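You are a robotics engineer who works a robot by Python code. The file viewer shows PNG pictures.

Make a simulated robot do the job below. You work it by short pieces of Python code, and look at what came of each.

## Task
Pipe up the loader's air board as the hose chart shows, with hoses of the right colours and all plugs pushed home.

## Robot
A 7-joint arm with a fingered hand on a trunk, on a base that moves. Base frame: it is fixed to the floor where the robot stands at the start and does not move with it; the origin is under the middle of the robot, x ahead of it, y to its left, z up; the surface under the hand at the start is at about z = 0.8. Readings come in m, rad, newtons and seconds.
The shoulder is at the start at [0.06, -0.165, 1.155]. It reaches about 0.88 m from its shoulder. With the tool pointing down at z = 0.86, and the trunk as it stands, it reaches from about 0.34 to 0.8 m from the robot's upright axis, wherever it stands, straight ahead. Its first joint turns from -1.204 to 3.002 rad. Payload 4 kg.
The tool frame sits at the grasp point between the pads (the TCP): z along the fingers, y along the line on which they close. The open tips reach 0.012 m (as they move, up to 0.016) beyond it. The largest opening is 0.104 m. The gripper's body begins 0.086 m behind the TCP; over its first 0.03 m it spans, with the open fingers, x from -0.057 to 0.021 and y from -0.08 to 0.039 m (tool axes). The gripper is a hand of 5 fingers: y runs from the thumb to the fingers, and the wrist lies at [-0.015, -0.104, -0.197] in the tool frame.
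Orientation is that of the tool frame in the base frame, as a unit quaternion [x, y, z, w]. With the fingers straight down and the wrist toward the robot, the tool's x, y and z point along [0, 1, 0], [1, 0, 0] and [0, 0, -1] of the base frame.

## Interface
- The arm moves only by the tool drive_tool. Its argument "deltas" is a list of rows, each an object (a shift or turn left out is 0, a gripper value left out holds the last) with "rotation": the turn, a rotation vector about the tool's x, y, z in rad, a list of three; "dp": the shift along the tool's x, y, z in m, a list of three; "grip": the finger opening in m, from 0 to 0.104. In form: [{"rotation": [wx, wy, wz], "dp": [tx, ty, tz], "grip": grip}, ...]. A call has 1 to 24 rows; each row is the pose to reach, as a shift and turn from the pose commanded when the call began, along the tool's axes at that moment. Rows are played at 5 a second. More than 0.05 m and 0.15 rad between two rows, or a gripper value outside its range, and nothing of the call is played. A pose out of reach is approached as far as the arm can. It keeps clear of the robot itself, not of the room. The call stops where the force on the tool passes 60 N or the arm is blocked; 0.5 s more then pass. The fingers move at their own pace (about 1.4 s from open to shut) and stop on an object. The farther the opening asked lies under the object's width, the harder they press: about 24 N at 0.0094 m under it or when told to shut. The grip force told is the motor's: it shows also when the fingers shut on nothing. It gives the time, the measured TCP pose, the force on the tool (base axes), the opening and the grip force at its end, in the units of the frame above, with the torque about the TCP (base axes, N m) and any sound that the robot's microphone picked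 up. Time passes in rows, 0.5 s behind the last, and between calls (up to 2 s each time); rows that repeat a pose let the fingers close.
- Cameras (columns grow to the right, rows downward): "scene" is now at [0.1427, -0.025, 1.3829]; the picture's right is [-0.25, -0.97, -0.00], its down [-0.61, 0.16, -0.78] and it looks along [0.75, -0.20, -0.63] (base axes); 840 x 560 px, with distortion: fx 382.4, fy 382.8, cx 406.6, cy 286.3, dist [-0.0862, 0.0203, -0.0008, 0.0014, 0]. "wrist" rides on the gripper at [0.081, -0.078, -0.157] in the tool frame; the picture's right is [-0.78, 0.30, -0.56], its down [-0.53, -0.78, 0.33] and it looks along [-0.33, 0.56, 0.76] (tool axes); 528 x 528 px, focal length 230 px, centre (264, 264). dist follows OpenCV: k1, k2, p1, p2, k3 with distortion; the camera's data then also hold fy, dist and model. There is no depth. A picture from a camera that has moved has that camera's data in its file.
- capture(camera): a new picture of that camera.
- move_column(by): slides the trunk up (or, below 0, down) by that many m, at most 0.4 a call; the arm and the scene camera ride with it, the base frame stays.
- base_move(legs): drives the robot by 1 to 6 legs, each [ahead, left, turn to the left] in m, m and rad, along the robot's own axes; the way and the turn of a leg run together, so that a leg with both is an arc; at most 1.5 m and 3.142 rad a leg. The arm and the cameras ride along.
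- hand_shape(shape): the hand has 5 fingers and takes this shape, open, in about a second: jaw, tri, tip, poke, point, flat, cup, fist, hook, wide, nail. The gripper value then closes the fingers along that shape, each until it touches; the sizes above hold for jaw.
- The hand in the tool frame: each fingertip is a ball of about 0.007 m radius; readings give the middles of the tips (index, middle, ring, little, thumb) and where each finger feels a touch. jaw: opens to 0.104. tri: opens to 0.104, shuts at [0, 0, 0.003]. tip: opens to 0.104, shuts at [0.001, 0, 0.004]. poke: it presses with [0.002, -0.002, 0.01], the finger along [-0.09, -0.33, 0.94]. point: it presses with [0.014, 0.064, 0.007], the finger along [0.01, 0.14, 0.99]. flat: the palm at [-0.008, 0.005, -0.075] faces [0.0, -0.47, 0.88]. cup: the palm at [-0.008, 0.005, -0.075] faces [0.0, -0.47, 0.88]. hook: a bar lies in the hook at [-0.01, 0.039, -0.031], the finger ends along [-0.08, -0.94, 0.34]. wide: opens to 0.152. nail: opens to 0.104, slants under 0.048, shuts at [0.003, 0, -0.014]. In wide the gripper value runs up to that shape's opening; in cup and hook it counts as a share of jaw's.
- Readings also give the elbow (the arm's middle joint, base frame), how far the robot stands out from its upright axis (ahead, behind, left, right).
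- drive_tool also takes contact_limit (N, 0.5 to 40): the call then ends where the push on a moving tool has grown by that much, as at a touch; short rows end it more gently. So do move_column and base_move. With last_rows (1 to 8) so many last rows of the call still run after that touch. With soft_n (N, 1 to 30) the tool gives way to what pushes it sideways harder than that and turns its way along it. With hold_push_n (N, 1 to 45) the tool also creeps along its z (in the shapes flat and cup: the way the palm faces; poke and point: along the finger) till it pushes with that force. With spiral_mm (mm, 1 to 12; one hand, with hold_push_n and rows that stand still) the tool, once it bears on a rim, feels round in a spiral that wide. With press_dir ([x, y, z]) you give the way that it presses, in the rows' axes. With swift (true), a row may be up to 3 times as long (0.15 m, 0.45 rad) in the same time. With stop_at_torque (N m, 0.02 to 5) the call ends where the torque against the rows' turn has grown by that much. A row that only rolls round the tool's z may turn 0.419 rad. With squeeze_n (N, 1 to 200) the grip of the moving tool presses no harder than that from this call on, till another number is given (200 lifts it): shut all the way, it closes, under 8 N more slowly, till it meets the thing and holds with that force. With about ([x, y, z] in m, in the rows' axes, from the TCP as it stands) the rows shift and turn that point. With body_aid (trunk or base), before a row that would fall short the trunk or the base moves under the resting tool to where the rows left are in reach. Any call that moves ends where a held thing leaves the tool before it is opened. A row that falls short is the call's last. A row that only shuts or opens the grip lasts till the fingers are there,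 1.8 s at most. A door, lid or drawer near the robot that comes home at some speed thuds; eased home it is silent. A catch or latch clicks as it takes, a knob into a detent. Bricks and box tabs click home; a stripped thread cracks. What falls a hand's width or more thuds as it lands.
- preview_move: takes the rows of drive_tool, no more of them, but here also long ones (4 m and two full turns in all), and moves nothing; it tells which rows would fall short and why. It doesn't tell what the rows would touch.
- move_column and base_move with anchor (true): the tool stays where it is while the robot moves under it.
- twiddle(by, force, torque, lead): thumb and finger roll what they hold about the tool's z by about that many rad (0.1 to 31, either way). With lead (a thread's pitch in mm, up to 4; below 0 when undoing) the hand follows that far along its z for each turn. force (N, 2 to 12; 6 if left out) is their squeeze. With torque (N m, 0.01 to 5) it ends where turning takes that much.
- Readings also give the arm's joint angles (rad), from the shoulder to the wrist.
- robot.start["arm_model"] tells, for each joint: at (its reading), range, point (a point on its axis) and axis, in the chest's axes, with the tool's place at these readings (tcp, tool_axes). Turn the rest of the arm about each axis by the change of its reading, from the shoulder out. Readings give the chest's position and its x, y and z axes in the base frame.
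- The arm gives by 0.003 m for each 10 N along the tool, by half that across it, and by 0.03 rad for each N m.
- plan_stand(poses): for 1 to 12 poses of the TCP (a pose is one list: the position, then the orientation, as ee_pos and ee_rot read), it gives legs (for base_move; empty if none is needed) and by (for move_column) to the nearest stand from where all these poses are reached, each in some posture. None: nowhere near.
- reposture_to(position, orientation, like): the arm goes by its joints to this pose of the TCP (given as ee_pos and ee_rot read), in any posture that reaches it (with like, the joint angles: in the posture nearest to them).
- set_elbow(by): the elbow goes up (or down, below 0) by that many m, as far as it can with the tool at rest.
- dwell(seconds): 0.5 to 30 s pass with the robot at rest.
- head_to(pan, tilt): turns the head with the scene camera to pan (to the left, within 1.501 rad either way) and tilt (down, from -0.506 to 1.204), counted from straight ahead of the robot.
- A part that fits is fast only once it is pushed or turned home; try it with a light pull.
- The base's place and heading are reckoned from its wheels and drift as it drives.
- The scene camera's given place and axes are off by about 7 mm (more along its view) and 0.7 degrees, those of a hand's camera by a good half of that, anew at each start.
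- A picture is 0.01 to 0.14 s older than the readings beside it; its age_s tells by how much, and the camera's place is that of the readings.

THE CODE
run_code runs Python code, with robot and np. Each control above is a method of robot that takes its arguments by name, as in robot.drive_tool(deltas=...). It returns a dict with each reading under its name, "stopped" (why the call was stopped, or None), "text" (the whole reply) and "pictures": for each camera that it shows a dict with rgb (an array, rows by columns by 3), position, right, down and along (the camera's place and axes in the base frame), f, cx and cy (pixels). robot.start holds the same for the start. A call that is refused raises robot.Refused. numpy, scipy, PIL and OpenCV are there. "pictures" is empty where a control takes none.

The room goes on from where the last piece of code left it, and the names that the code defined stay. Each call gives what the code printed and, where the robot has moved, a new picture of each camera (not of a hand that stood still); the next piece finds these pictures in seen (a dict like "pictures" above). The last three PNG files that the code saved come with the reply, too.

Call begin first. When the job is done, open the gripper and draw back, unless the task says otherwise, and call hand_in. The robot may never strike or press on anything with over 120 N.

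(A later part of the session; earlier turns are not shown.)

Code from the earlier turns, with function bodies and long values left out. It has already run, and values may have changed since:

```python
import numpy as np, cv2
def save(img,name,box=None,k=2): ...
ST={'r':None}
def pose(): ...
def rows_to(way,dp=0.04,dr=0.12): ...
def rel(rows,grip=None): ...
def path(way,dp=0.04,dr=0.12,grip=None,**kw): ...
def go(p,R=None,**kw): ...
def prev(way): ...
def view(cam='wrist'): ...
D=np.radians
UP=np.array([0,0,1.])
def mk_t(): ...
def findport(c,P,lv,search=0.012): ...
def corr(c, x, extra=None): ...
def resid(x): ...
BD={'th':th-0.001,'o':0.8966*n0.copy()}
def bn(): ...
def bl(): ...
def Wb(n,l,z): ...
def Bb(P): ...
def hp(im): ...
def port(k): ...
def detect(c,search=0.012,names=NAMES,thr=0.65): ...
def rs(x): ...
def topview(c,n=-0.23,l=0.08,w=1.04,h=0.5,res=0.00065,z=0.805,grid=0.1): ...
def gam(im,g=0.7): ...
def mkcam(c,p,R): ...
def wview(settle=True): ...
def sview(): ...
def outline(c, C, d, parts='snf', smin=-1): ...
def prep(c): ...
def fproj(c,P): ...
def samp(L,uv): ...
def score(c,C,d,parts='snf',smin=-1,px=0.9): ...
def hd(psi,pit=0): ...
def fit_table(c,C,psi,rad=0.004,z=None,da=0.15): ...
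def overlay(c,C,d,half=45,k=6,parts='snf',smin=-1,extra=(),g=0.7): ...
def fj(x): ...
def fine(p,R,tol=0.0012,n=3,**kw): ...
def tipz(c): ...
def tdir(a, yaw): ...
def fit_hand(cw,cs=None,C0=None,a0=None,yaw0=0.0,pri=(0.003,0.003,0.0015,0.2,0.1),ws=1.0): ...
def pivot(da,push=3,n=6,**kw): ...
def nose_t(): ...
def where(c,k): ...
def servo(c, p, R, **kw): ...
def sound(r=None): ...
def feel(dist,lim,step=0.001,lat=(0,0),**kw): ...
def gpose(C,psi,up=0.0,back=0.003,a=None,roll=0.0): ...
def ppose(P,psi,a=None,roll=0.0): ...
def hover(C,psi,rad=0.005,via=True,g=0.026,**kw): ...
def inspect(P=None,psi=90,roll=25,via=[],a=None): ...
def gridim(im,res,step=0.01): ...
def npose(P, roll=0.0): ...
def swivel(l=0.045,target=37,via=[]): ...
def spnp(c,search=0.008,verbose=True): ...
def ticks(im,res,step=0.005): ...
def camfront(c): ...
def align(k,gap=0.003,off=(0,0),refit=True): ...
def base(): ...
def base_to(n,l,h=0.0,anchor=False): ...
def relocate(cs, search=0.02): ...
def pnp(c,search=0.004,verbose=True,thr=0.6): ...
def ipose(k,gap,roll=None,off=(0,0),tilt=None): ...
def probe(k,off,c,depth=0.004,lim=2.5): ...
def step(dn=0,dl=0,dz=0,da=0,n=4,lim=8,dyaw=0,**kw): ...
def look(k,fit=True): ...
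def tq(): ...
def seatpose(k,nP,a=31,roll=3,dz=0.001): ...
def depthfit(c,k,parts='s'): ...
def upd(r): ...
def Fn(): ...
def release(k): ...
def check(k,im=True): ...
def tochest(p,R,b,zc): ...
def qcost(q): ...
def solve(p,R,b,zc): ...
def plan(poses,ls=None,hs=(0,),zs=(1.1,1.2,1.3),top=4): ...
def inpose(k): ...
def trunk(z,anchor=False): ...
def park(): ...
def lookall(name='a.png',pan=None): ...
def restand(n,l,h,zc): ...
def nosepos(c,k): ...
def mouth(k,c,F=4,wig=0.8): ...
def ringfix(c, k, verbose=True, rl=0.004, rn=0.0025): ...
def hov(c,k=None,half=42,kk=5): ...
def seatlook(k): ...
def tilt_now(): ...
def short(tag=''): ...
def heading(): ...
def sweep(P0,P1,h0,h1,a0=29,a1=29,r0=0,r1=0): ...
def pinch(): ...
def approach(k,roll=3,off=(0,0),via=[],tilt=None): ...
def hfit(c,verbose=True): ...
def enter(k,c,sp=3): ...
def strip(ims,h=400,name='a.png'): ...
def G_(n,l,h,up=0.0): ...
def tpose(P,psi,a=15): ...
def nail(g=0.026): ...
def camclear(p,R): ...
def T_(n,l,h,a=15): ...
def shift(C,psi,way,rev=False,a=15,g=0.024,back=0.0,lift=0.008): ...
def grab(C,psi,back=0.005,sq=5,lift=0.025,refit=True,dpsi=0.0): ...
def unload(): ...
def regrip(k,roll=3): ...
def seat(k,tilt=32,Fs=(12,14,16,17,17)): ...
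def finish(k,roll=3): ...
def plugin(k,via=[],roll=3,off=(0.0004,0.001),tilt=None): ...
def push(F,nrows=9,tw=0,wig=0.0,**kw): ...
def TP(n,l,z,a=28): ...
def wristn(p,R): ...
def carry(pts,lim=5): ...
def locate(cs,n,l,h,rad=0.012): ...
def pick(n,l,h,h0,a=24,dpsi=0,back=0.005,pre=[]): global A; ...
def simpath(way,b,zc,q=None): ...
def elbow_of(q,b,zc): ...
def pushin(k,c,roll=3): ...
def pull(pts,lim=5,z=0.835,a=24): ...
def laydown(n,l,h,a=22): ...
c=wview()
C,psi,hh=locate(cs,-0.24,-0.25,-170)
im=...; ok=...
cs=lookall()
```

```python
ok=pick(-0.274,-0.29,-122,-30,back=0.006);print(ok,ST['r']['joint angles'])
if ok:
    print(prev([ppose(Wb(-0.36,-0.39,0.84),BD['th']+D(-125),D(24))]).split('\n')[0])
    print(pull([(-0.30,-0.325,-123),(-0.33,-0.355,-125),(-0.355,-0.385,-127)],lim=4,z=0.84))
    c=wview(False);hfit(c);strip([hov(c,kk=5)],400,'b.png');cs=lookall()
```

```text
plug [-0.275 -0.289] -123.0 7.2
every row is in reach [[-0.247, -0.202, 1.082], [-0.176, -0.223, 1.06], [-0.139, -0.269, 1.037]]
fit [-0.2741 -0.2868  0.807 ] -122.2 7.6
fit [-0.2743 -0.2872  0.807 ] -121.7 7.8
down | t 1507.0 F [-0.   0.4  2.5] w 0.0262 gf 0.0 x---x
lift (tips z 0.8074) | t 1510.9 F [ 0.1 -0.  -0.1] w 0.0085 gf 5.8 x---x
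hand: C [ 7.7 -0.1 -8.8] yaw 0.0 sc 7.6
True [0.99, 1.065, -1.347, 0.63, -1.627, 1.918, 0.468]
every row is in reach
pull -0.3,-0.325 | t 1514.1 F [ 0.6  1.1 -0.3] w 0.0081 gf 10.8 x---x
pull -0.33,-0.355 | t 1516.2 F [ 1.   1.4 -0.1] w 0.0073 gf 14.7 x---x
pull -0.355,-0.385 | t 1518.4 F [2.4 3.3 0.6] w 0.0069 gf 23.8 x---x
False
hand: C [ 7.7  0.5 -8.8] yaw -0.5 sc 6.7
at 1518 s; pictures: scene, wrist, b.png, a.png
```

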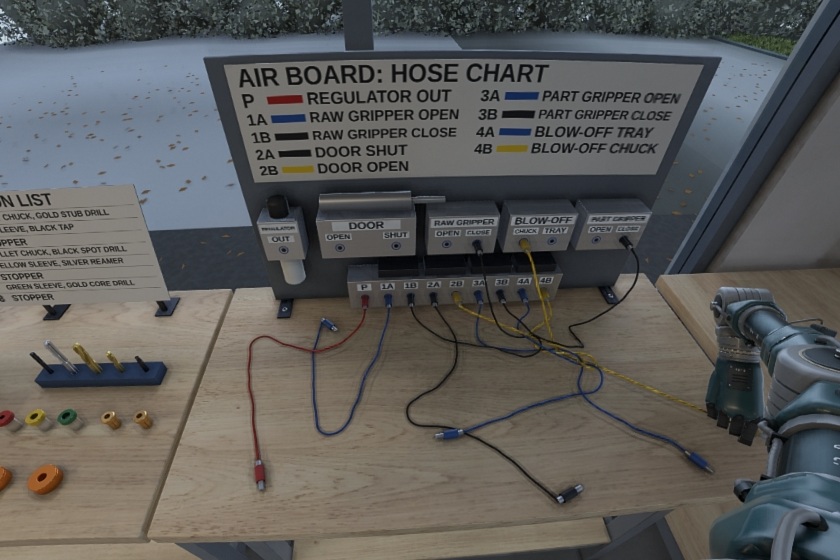

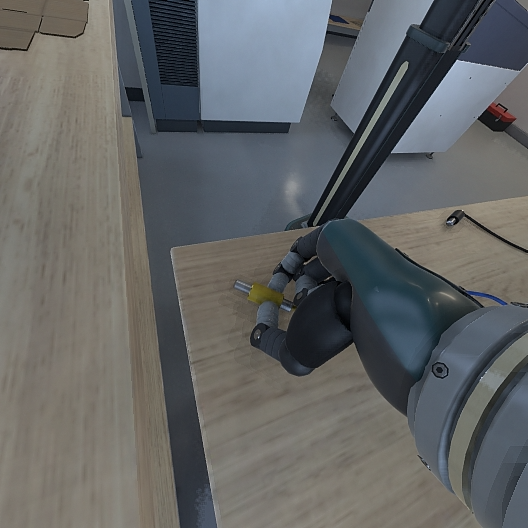

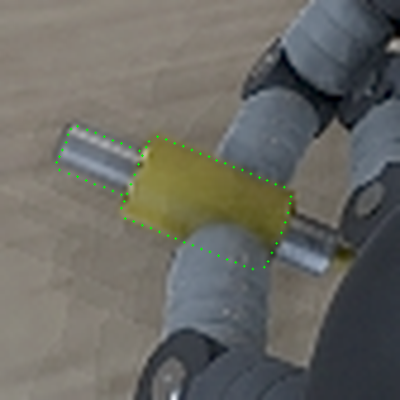

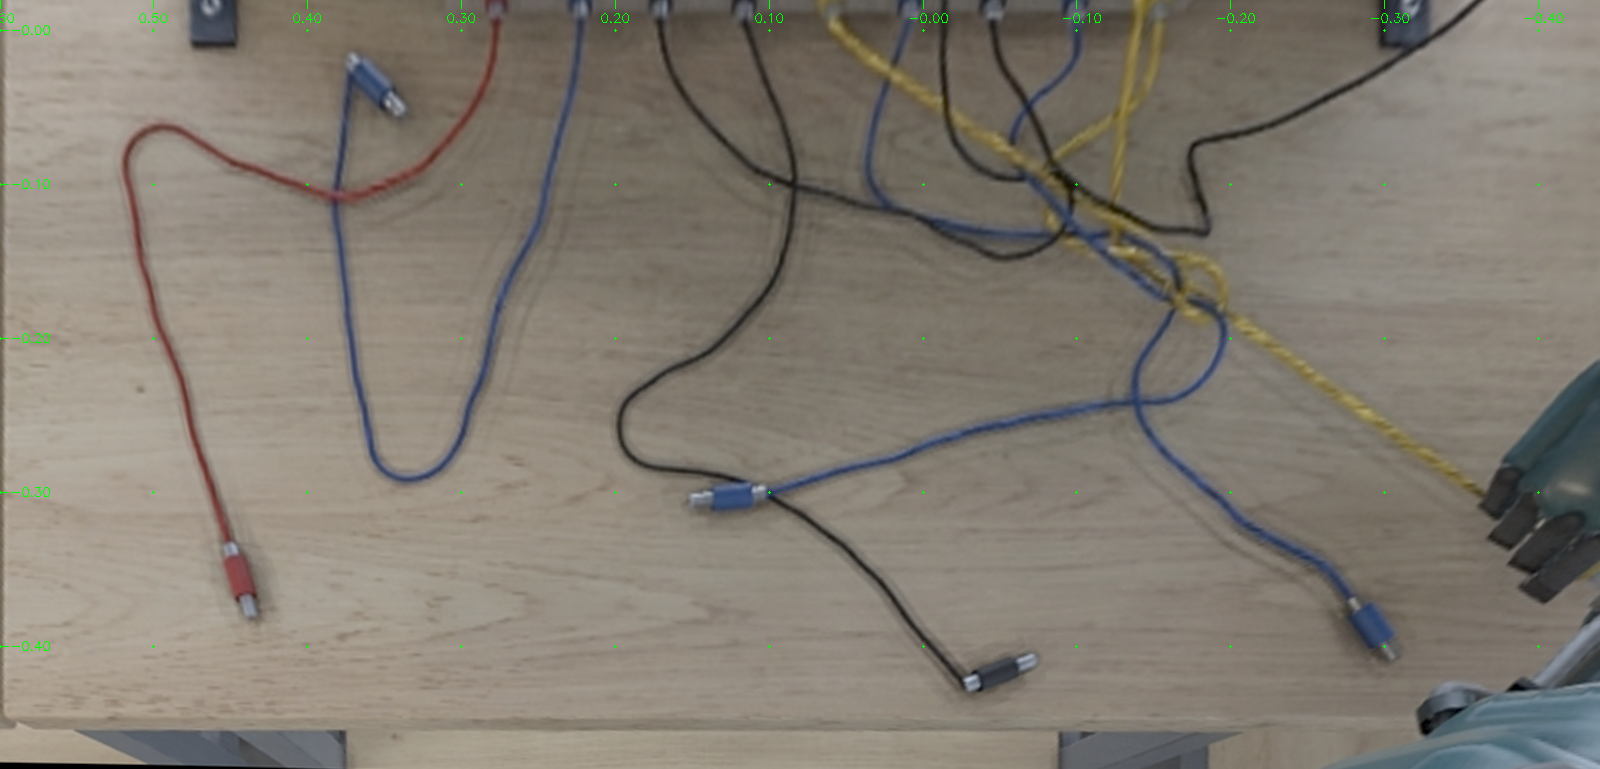

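```python
go(*ppose(Wb(-0.335,-0.355,0.85),BD['th']+D(-125),D(24)),dp=0.01);short('eased')
def PP(n,l,z,h,a=27): return ppose(Wb(n,l,z),BD['th']+D(h),D(a))
pts1=[(-0.30,-0.28,0.90,-108),(-0.28,-0.17,0.96,-72),(-0.26,-0.08,0.98,-35),(-0.23,0.0,0.98,5),(-0.21,0.04,0.97,25)]
print(prev([PP(*x) for x in pts1]).split('\n')[0])
pts2=[(-0.21,0.04,0.97,25),(-0.2,0.12,0.94,60),(-0.18,0.25,0.92,85),(-0.17,0.42,0.92,90),(-0.15,0.33,0.96,50),(-0.1,0.315,0.99,5)]
for l,h in [(0.42,0),(0.42,14),(0.5,0),(0.5,14),(0.5,30),(0.58,0),(0.58,14),(0.58,30),(0.66,14)]:
    for zc in (1.15,1.23,1.3):
        print(l,h,zc,simpath([PP(*x) for x in pts2]+[inpose('DOPEN')],np.array([-0.75,l,D(h)]),zc))
```

```text
eased | t 1519.5 F [ 0.  -0.5 -0.8] w 0.0076 gf 10.9 x---x
every row is in reach
0.42 0 1.15 (np.float64(0.4), np.float64(0.22), [1.8, 0.2, -2.0, 0.9, -1.9, 1.6, -0.7])
0.42 0 1.23 (np.float64(0.26), np.float64(0.23), [1.6, 0.2, -1.9, 0.9, -2.0, 1.5, -0.6])
0.42 0 1.3 (np.float64(0.07), np.float64(0.24), [1.4, 0.1, -1.8, 0.8, -2.2, 1.5, -0.6])
0.42 14 1.15 (np.float64(0.18), np.float64(0.18), [1.8, 0.6, -2.0, 1.2, -1.9, 1.7, -0.6])
0.42 14 1.23 (np.float64(0.18), np.float64(0.18), [1.5, 0.6, -1.8, 1.2, -2.1, 1.6, -0.5])
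0.42 14 1.3 None
0.5 0 1.15 (np.float64(0.37), np.float64(0.21), [1.8, 0.4, -1.9, 1.1, -2.0, 1.5, -0.7])
0.5 0 1.23 (np.float64(0.28), np.float64(0.21), [1.6, 0.3, -1.9, 1.0, -2.1, 1.5, -0.7])
0.5 0 1.3 (np.float64(0.08), np.float64(0.22), [1.4, 0.3, -1.6, 0.9, -2.3, 1.5, -0.7])
0.5 14 1.15 (np.float64(0.15), np.float64(0.18), [1.7, 0.8, -1.7, 1.3, -2.2, 1.7, -0.7])
0.5 14 1.23 (np.float64(0.16), np.float64(0.18), [1.3, 0.8, -1.4, 1.3, -2.4, 1.7, -0.7])
0.5 14 1.3 (np.float64(0.08), np.float64(0.2), [1.3, 0.7, -1.5, 1.2, -2.4, 1.6, -0.6])
0.5 30 1.15 (np.float64(0.07), np.float64(0.24), [1.2, 1.2, -1.1, 1.5, -2.4, 1.9, -0.8])
0.5 30 1.23 (np.float64(0.2), np.float64(0.23), [1.5, 1.2, -1.7, 1.5, -2.2, 1.6, -0.6])
0.5 30 1.3 None
0.58 0 1.15 (np.float64(0.31), np.float64(0.21), [1.7, 0.5, -1.9, 1.1, -2.0, 1.5, -0.8])
0.58 0 1.23 (np.float64(0.22), np.float64(0.23), [1.5, 0.5, -1.8, 1.1, -2.2, 1.4, -0.8])
0.58 0 1.3 (np.float64(0.07), np.float64(0.34), [1.3, 0.5, -1.5, 1.0, -2.4, 1.4, -0.8])
0.58 14 1.15 (np.float64(0.21), np.float64(0.21), [1.5, 0.9, -1.5, 1.3, -2.3, 1.7, -0.9])
0.58 14 1.23 (np.float64(0.03), np.float64(0.42), [1.3, 0.9, -1.4, 1.3, -2.4, 1.6, -0.8])
0.58 14 1.3 None
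0.58 30 1.15 (np.float64(0.11), np.float64(0.3), [1.1, 1.3, -1.0, 1.5, -2.4, 1.8, -0.9])
0.58 30 1.23 (np.float64(0.29), np.float64(0.39), [1.4, 1.3, -1.5, 1.4, -2.3, 1.5, -0.7])
0.58 30 1.3 None
0.66 14 1.15 None
0.66 14 1.23 None
0.66 14 1.3 None
at 1520 s; pictures: scene, wrist
```

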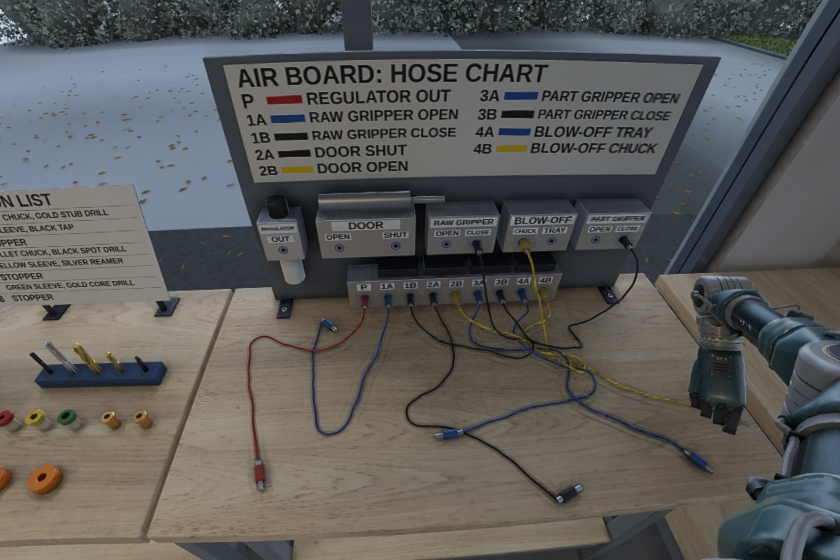

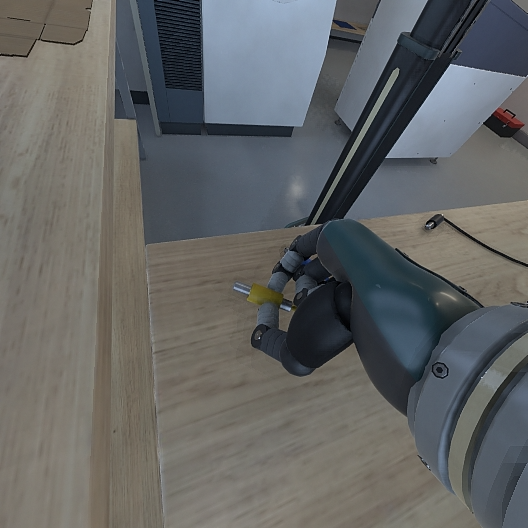

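```python
pts1=[(-0.30,-0.28,0.89,-108),(-0.28,-0.18,0.94,-72),(-0.26,-0.09,0.95,-35),(-0.235,-0.03,0.94,0),(-0.22,0.0,0.93,25)]
ok=carry(pts1,lim=3);c=wview(False);hfit(c);strip([hov(c,kk=5)],400,'b.png');print(ST['r']['joint angles'])
print(simpath([PP(-0.22,0.0,0.93,25),PP(-0.2,0.12,0.92,60)],np.array([-0.75,0.48,0]),1.2))
```

```text
at -0.3,-0.28,0.89,-108 | t 1521.5 F [-0.2 -0.6  0.3] w 0.0066 gf 10.6 x---x
at -0.28,-0.18,0.94,-72 | t 1523.4 F [-0.2 -0.7 -0.5] w 0.0072 gf 10.7 x---x
at -0.26,-0.09,0.95,-35 | t 1525.4 F [-0.1  0.5 -0.6] w 0.0072 gf 10.8 x---x
at -0.235,-0.03,0.94,0 | t 1527.2 F [-0.1 -0.5  0.4] w 0.0072 gf 10.7 x---x
at -0.22,0.0,0.93,25 | t 1528.5 F [0.9 0.  0.5] w 0.0072 gf 10.6 x---x
hand: C [ 7.5 -0.2 -8.8] yaw -1.8 sc 7.1
[1.553, 1.347, -2.012, 2.276, -2.637, 1.503, -0.452]
(np.float64(0.41), np.float64(0.14), [1.1, 1.4, -1.4, 1.8, -2.2, 0.6, -1.7])
at 1529 s; pictures: scene, wrist, b.png
```

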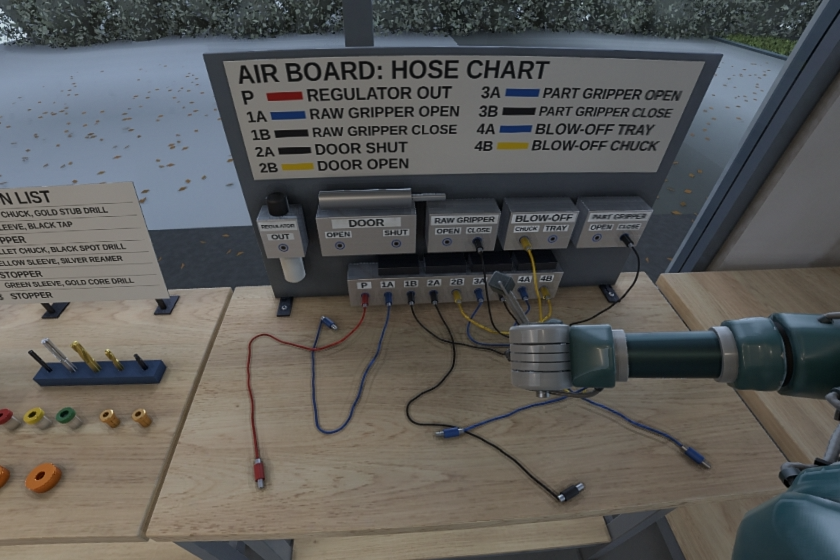

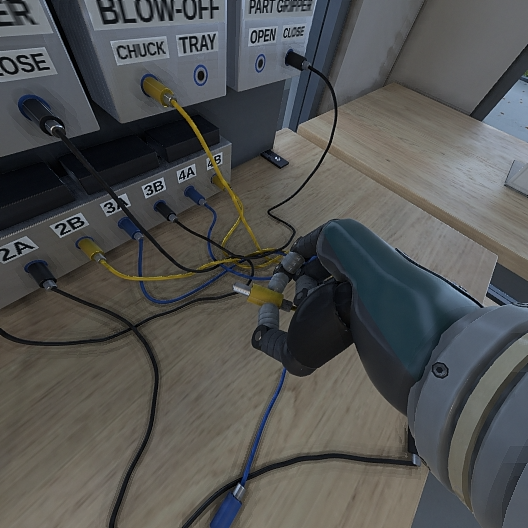

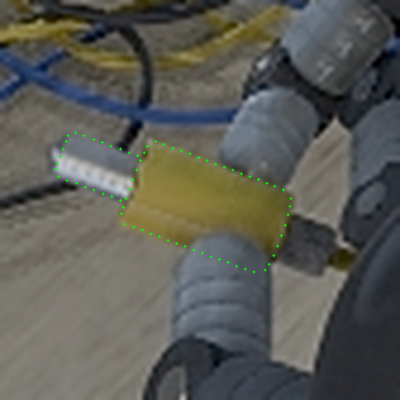

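```python
base_to(-0.745,0.48,0.0,anchor=True);short('moved');print(Bb(pinch()),ST['r']['joint angles'],ST['r']['chest position'])
upd(robot.head_to(pan=-0.3,tilt=0.75))
c=wview();cs=sview();relocate([c,cs]);print(base());cs=lookall()
```

```text
base [-0.7445  0.4847  0.0188] None
moved | t 1536.7 F [ 0.1 -0.5 -0.5] w 0.0072 gf 11.2 x---x
[-0.214   0.0083  0.9278] [1.419, 1.515, -1.794, 1.824, -2.513, 0.867, -1.059] [0.2734, 0.4215, 1.2104]
relocate 8 [5.4 8.  9.7] rms 0.43
relocate 8 [-0.  -0.   0.1] rms 0.44
[-0.7441  0.4828  0.011 ]
at 1538 s; pictures: scene, wrist, a.png
```

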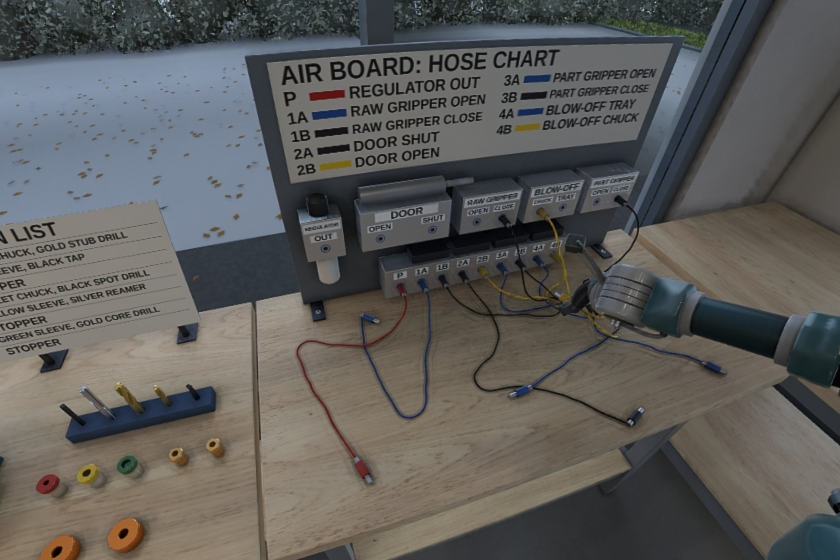

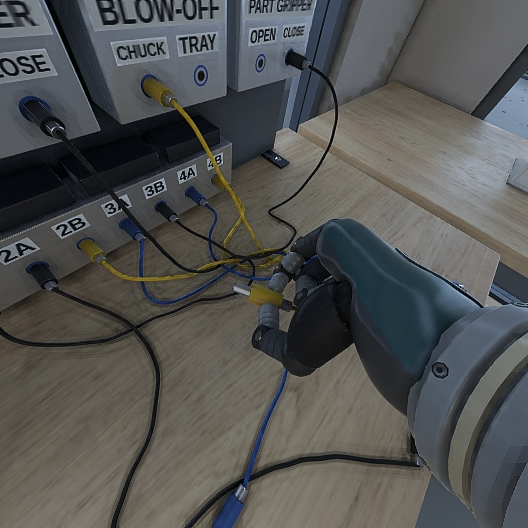

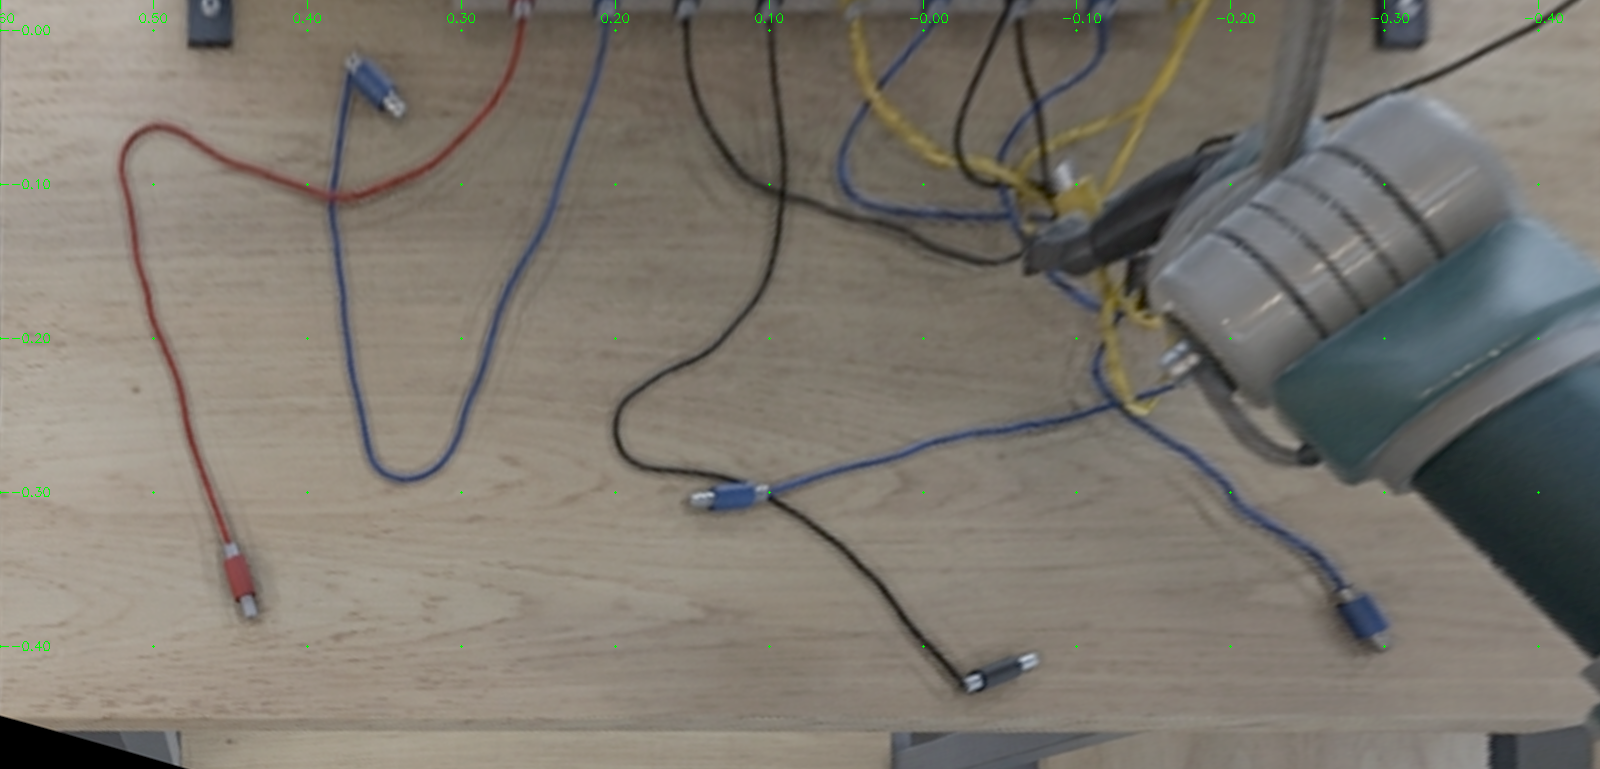

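```python
pts=[(-0.215,0.05,0.895,60),(-0.2,0.13,0.875,85),(-0.19,0.21,0.875,90),(-0.18,0.29,0.875,93),(-0.175,0.36,0.875,95)]
t=prev([PP(*x,24) for x in pts]+[PP(-0.17,0.44,0.875,95,24)]);print(t.split('\n')[0])
if t.startswith('every'):
    go(*PP(*pts[0],24),dp=0.02,dr=0.1)
    print(pull([(n,l,h) for n,l,z,h in pts[1:]],lim=4,z=0.875))
    c=wview(False);hfit(c);strip([hov(c,kk=5)],400,'b.png');cs=lookall()
```

```text
every row is in reach
pull -0.2,0.13 | t 1544.4 F [ 0.6 -0.4  0. ] w 0.0072 gf 10.6 x---x
pull -0.19,0.21 | t 1548.0 F [-0.3  0.  -0.6] w 0.0072 gf 10.8 x---x
pull -0.18,0.29 | t 1551.8 F [ 0.2 -0.5 -0.3] w 0.0072 gf 11.1 x---x
pull -0.175,0.36 | t 1555.1 F [ 0.1 -0.1  0.3] w 0.0072 gf 11.6 x---x
True
hand: C [ 7.2 -0.5 -9. ] yaw -3.4 sc 8.0
at 1555 s; pictures: scene, wrist, b.png, a.png
```

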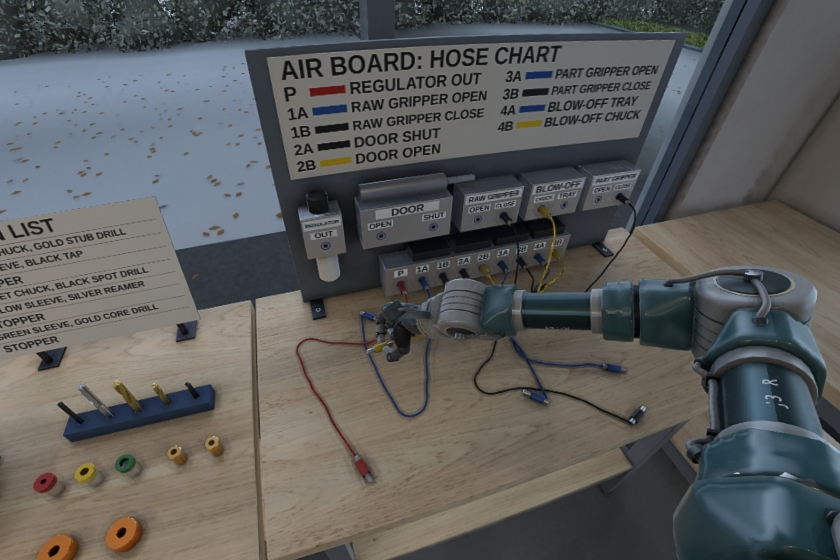

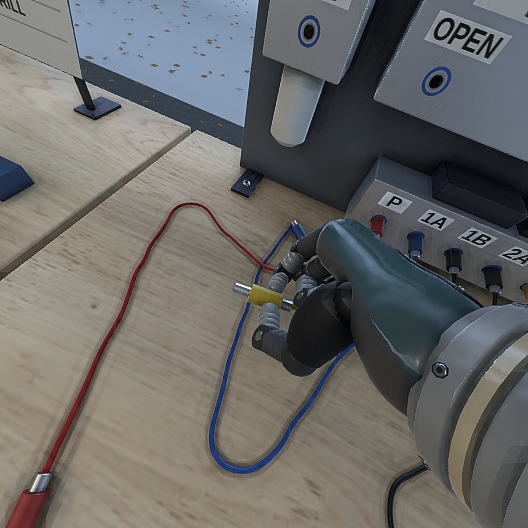

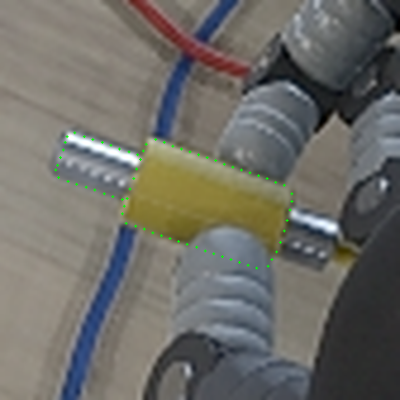

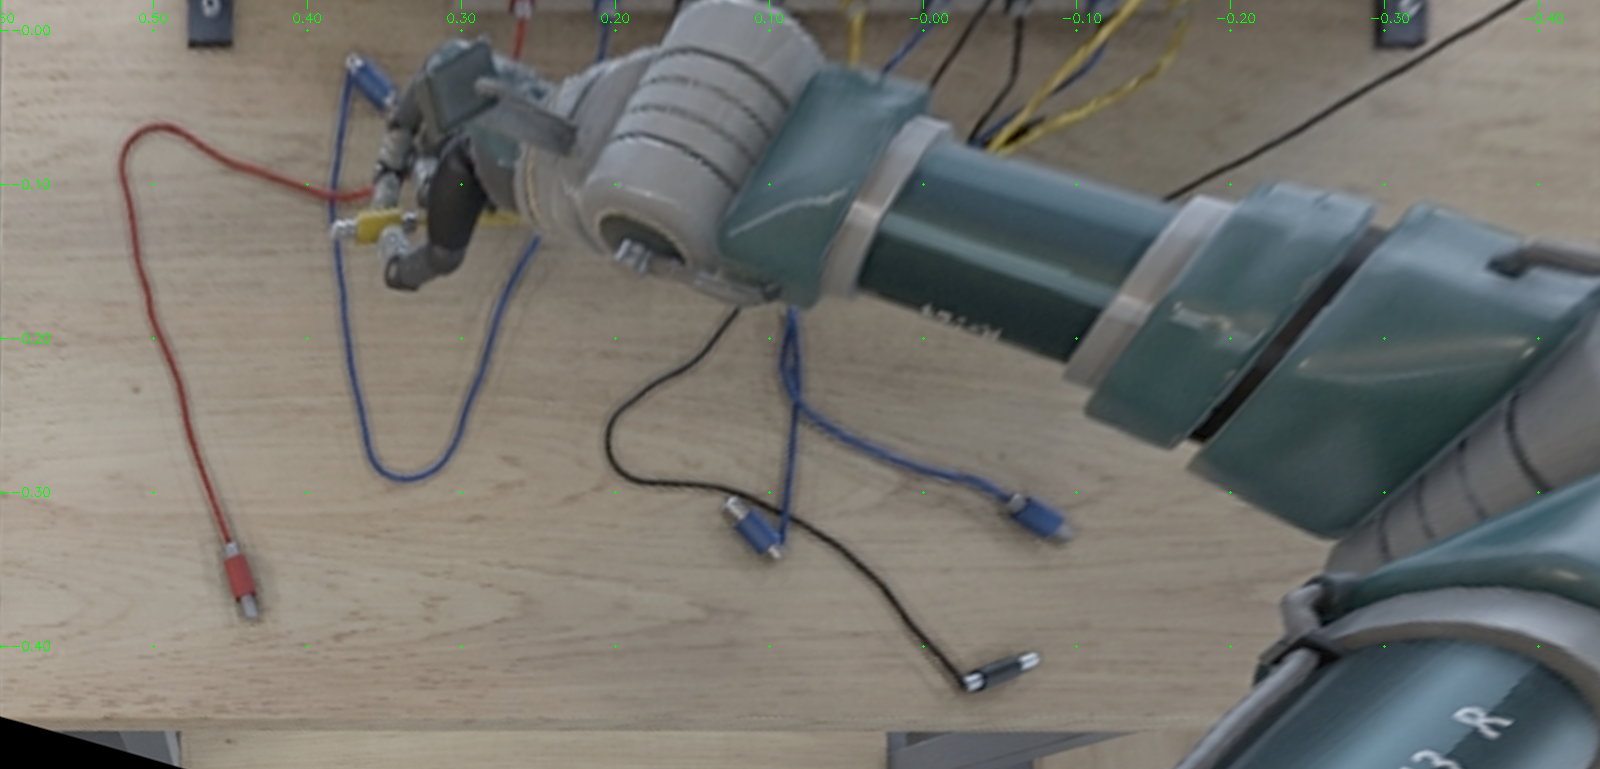

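```python
print(pull([(-0.172,0.39,95),(-0.17,0.42,95),(-0.168,0.445,95),(-0.166,0.47,95)],lim=3.5,z=0.875))
c=wview(False);hfit(c);strip([hov(c,kk=5)],400,'b.png');print(Bb(pinch()),ST['r']['joint angles'])
```

```text
pull -0.172,0.39 | t 1557.0 F [ 0.5 -1.7 -0.5] w 0.0072 gf 11.0 x---x
pull -0.17,0.42 | t 1558.8 F [ 0.  -3.1  0.5] w 0.0075 gf 20.3 x---x
pull -0.168,0.445 | t 1560.2 F [ 1.  -4.3  0.5] w 0.0068 gf 24.0 x---x
False
hand: C [ 6.6 -0.1 -9.2] yaw -4.4 sc 7.9
[-0.1672  0.4433  0.8753] [1.323, 0.777, -1.74, 1.766, -2.36, 0.651, -1.705]
at 1561 s; pictures: scene, wrist, b.png
```

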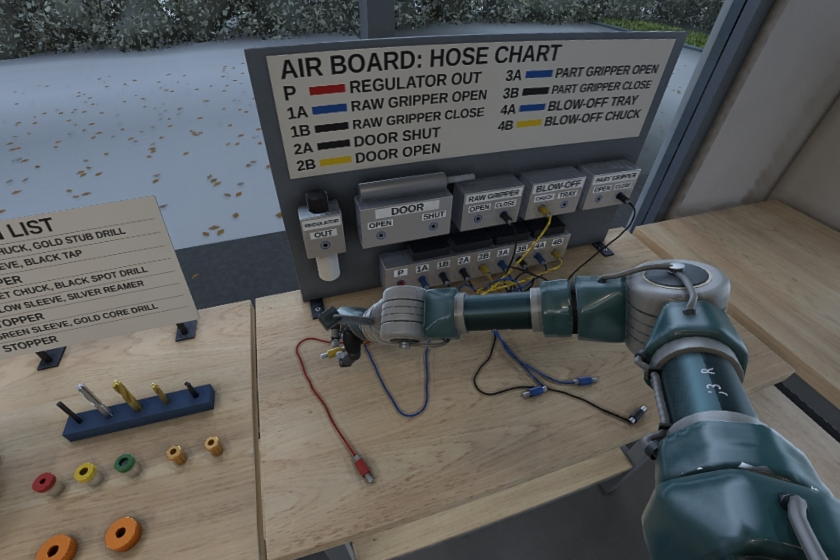

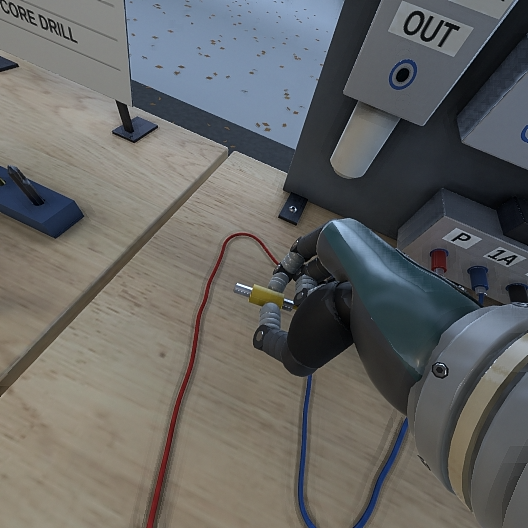

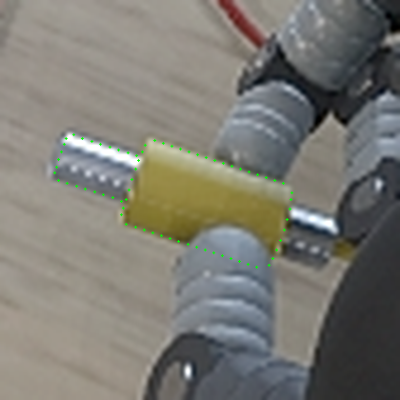

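```python
pts=[(-0.16,0.37,0.89,85),(-0.15,0.33,0.93,50),(-0.125,0.315,0.965,20),(-0.085,0.313,0.987,0)]
t=prev([PP(*x) for x in pts]+[inpose('DOPEN')]);print(t.split('\n')[0])
ok=carry(pts,lim=3.5);print(ST['r']['joint angles'])
c=pnp(wview());hfit(c);where(c,'DOPEN');strip([hov(c,'DOPEN')],500,'a.png')
r=upd(robot.dwell(seconds=1));print(r['mean force'])
```

```text
every row is in reach
at -0.16,0.37,0.89,85 | t 1564.1 F [-0.  -0.3  0.2] w 0.0069 gf 10.8 x---x
at -0.15,0.33,0.93,50 | t 1566.0 F [-0.1 -1.1 -0.6] w 0.0069 gf 10.7 x---x
at -0.125,0.315,0.965,20 | t 1567.7 F [-0.7 -0.8  0.7] w 0.0069 gf 10.7 x---x
at -0.085,0.313,0.987,0 | t 1568.9 F [-0.2 -0.3 -0.1] w 0.0069 gf 10.8 x---x
[1.492, 0.529, -1.625, 1.511, -2.346, 1.808, -0.463]
pnp 4 dx mm [ 0.8  0.  -0.2] rms 0.03
hand: C [ 8.2  0.2 -8.6] yaw 0.8 sc 7.1
nose vs DOPEN: n,l,z mm [-52.2  -0.6   0.7] yaw -0.9 pitch 6.3
[-0.2, -0.18, -0.18]
at 1570 s; pictures: scene, wrist, a.png
```

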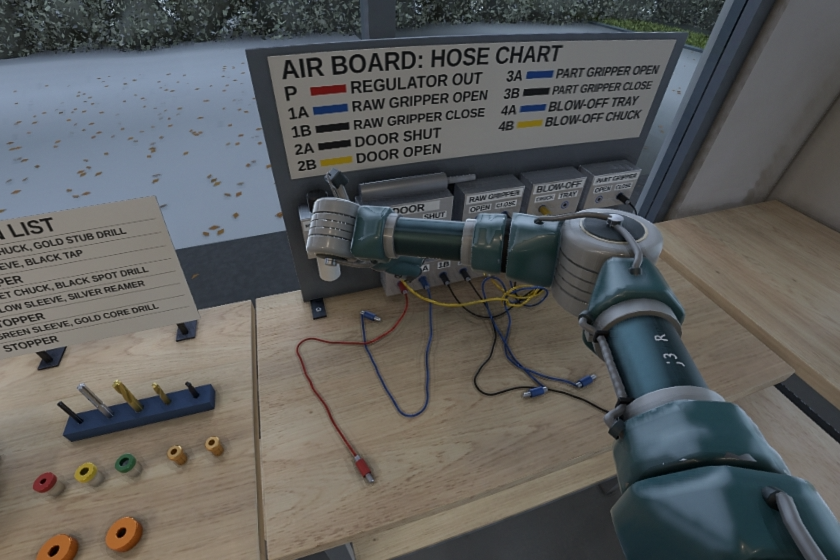

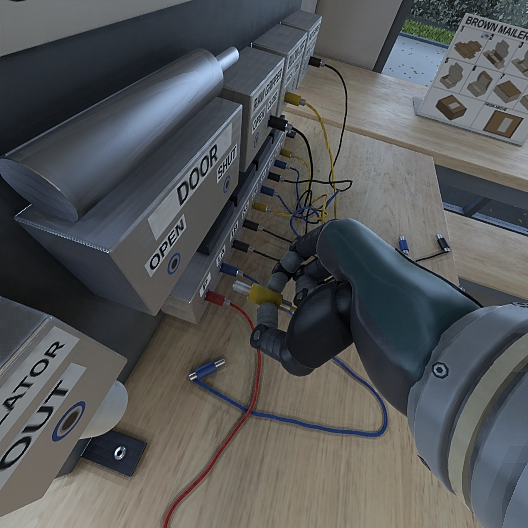

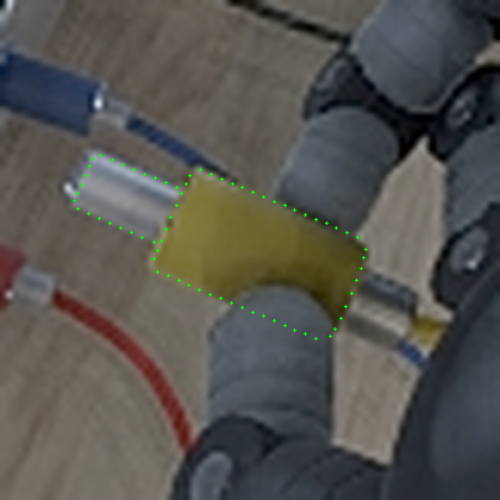

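```python
c,ims=approach('DOPEN',3,(0.0004,0.0005),[],None);short('appr');print(ST['r']['joint angles']);strip(ims,450,'a.png')
```

```text
pnp 3 dx mm [ 0.9 -0.4 -0.3] rms 0.02
hand: C [ 7.7 -0.1 -8.8] yaw -0.1 sc 6.8
nose vs DOPEN: n,l,z mm [-34.8  -0.    1.1] yaw 0.7 pitch 6.0
ring score 0.193 dl,dn 0.0 -0.3
nose vs DOPEN: n,l,z mm [-13.9   0.8   0.5] yaw 1.4 pitch 5.9
ring score 0.119 dl,dn 0.2 0.2
nose vs DOPEN: n,l,z mm [-5.2  2.1 -0.3] yaw 3.5 pitch 6.0
ring score 0.128 dl,dn 0.8 -1.3
nose vs DOPEN: n,l,z mm [-4.5 -2.3  0.5] yaw -2.2 pitch 6.2
ring score 0.128 dl,dn -0.4 -1.3
nose vs DOPEN: n,l,z mm [-4.   0.6  0.7] yaw -0.5 pitch 5.9
cam front -0.0156
appr | t 1580.0 F [ 0.1 -0.2 -0. ] w 0.007 gf 9.0 x---x
[1.494, 0.431, -1.606, 1.25, -2.327, 1.703, -0.557]
at 1580 s; pictures: scene, wrist, a.png
```

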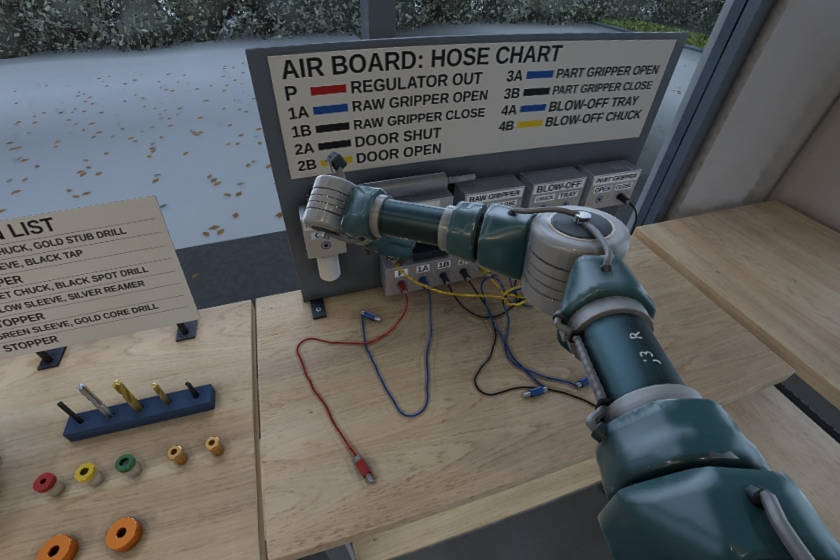

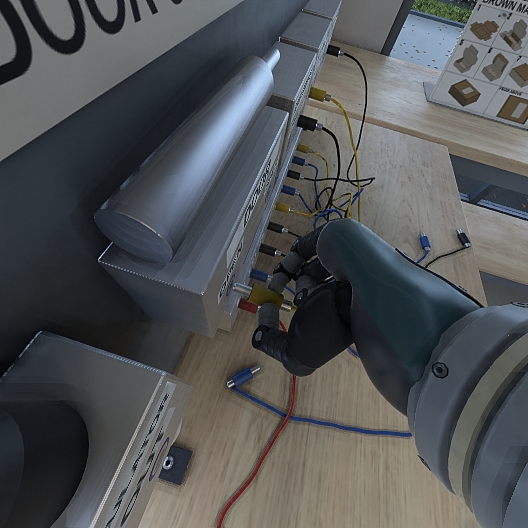

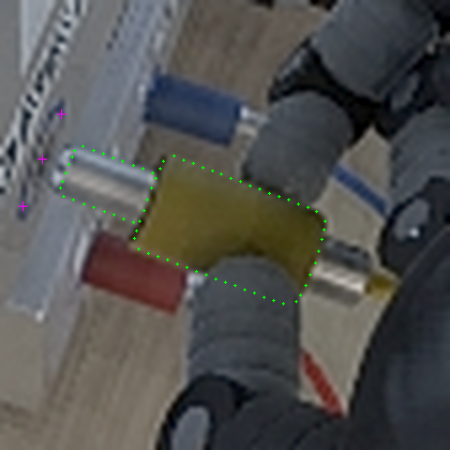

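```python
pushin('DOPEN',c,3)
```

```text
feel moved [ 5.6  0.2 -0.1] stop=False | t 1584.1 F [-1.9 -1.  -0.1] w 0.0071 gf 11.2 x---x
   >> 1595.7 the tool went since the first touch: [0.005, -0.0014, 0.0014]
stopped in row 4: it sank and bears again, or is held from two sides; the commanded pose i | t 1595.7 F [-4.8 -0.7 -0.5] w 0.007 gf 23.8 x---x
hand: C [ 6.3  0.6 -9.3] yaw -1.4 sc 5.6
nose vs DOPEN: n,l,z mm [5.5 0.8 2.2] yaw 0.3 pitch 8.0
after entry: gap 8.0 sc 6.1 hand sc 5.6
   gap 8.0 sc 5.7 pinch [-25.    2.1   1.3] tq [0.   0.07 0.04] cam -0.0127
step [-0.6 -0.7  0.6] stop=False | t 1596.7 F [-2.6  0.2 -1.8] w 0.0066 gf 23.7 x---x
push 12: [ 5.  -1.3  1.2]  | t 1600.3 F [-10.8   1.9   0.1] w 0.0069 gf 23.5 x---x
   gap 4.8 sc 6.1 pinch [-20.6   0.    2.9] tq [-0.06  0.07  0.01] cam -0.0084
   >> 1604.0 heard: snap
push 14: [2.6 0.4 1.2]  | t 1604.0 F [-12.5   2.2   0.8] w 0.007 gf 24.8 x---x
   gap 1.8 sc 6.4 pinch [-17.4   1.    3.9] tq [-0.06  0.03 -0.01] cam -0.0043
push 15: [-0.4 -0.4  0.1]  | t 1605.9 F [-16.    2.2   0.1] w 0.0075 gf 24.2 x---x
   gap 2.4 sc 6.8 pinch [-17.6   0.7   3.3] tq [-0.04  0.03 -0.02] cam -0.0054
step [-1.3 -0.1 -0.1] stop=False | t 1606.7 F [-0.7  2.7  0.6] w 0.0069 gf 23.8 x---x
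released | t 1609.7 F [0.4 0.2 0.3] w 0.0192 gf 0.0 
pnp 3 dx mm [-0.5 -0.2 -0.1] rms 0.03
CHECK DOPEN gap 0.2 sc 9.1
DOPEN OK
at 1611 s; pictures: scene, wrist, a.png
```

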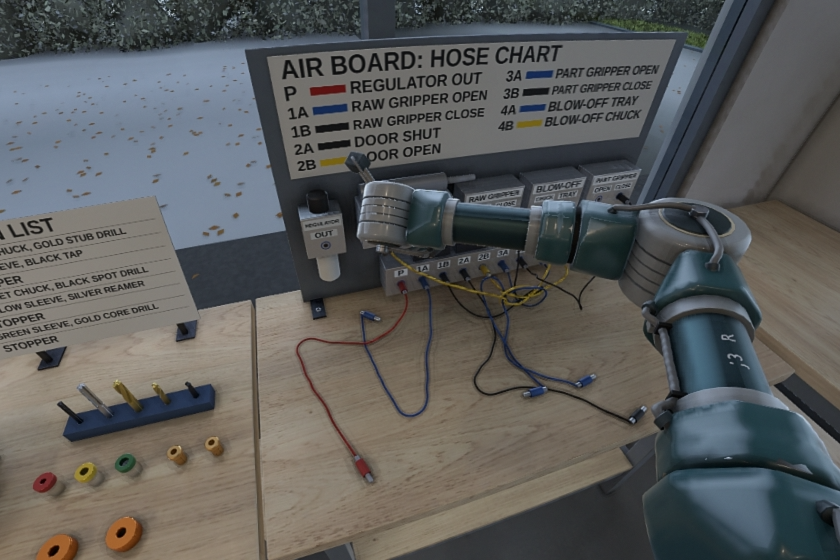

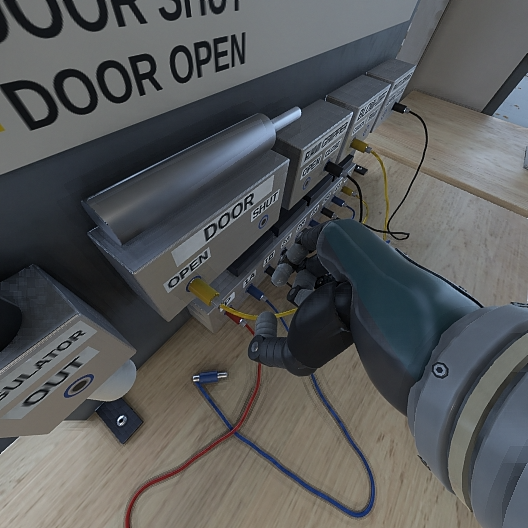

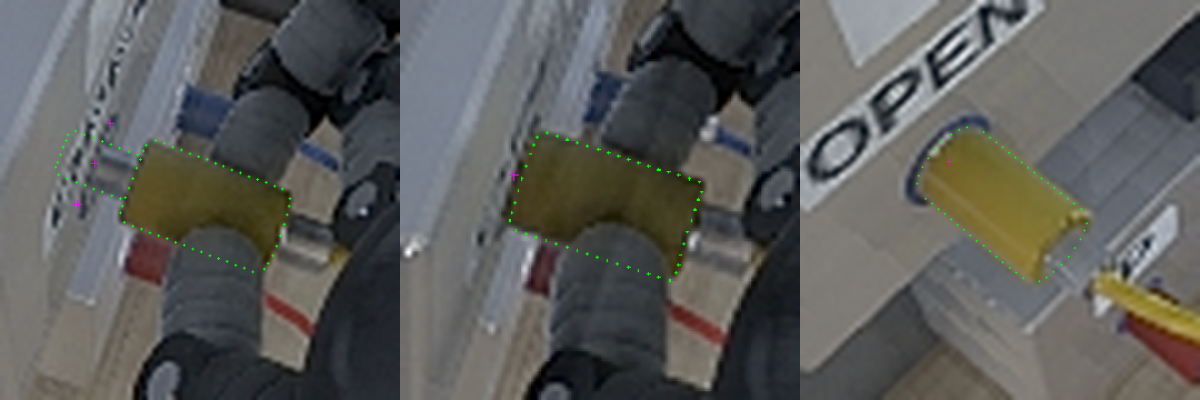

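```python
path([PP(-0.19,0.28,1.04,20),PP(-0.24,0.1,1.06,10)])
cs=lookall();A=D(24)
Cr,pr,hr=locate(cs,-0.355,0.445,-163)
for l,h in [(0.48,0),(0.56,0),(0.56,14),(0.64,0),(0.64,14),(0.72,0),(0.72,14),(0.8,14)]:
    for zc in (1.2,1.28):
        P0=Wb(-0.1,0.423,0.99);P1=Cr+0.06*UP
        way=[inpose('OUT'),ppose(P0,BD['th'],D(27))]+sweep(P0,P1,0,hr+5,27,24)+[gpose(Cr,pr+D(5))]
        print(l,h,zc,simpath(way,np.array([-0.745,l,D(h)]),zc))
```

```text
plug [-0.356  0.444] -162.4 7.5
0.48 0 1.2 (np.float64(0.17), np.float64(0.21), [1.2, 0.6, -1.7, 1.5, -1.1, 1.3, 2.0])
0.48 0 1.28 (np.float64(0.19), np.float64(0.23), [1.0, 0.5, -1.6, 1.3, -1.2, 1.2, 1.9])
0.56 0 1.2 (np.float64(0.21), np.float64(0.19), [1.2, 0.7, -1.7, 1.5, -1.1, 1.3, 1.9])
0.56 0 1.28 (np.float64(0.24), np.float64(0.2), [1.0, 0.6, -1.7, 1.3, -1.1, 1.3, 1.8])
0.56 14 1.2 (np.float64(0.21), np.float64(0.16), [1.0, 1.1, -1.5, 1.6, -1.1, 1.3, 1.9])
0.56 14 1.28 (np.float64(0.28), np.float64(0.16), [0.9, 1.0, -1.6, 1.4, -1.1, 1.2, 1.8])
0.64 0 1.2 (np.float64(0.21), np.float64(0.19), [1.2, 0.9, -1.7, 1.5, -1.1, 1.4, 1.7])
0.64 0 1.28 (np.float64(0.26), np.float64(0.19), [1.0, 0.8, -1.7, 1.2, -1.1, 1.4, 1.6])
0.64 14 1.2 (np.float64(0.19), np.float64(0.16), [1.1, 1.2, -1.6, 1.6, -1.0, 1.3, 1.7])
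0.64 14 1.28 (np.float64(0.27), np.float64(0.16), [0.9, 1.1, -1.6, 1.4, -1.1, 1.3, 1.6])
0.72 0 1.2 (np.float64(0.21), np.float64(0.19), [1.2, 1.0, -1.7, 1.4, -1.0, 1.5, 1.5])
0.72 0 1.28 (np.float64(0.26), np.float64(0.19), [1.0, 0.8, -1.7, 1.1, -1.1, 1.4, 1.4])
0.72 14 1.2 (np.float64(0.19), np.float64(0.16), [1.1, 1.3, -1.7, 1.5, -1.0, 1.4, 1.5])
0.72 14 1.28 (np.float64(0.27), np.float64(0.16), [0.8, 1.2, -1.6, 1.3, -1.0, 1.3, 1.4])
0.8 14 1.2 (np.float64(0.17), np.float64(0.17), [1.1, 1.4, -1.7, 1.3, -1.0, 1.5, 1.3])
0.8 14 1.28 (np.float64(0.27), np.float64(0.17), [0.9, 1.2, -1.6, 1.1, -0.9, 1.4, 1.2])
at 1614 s; pictures: scene, wrist, a.png
```

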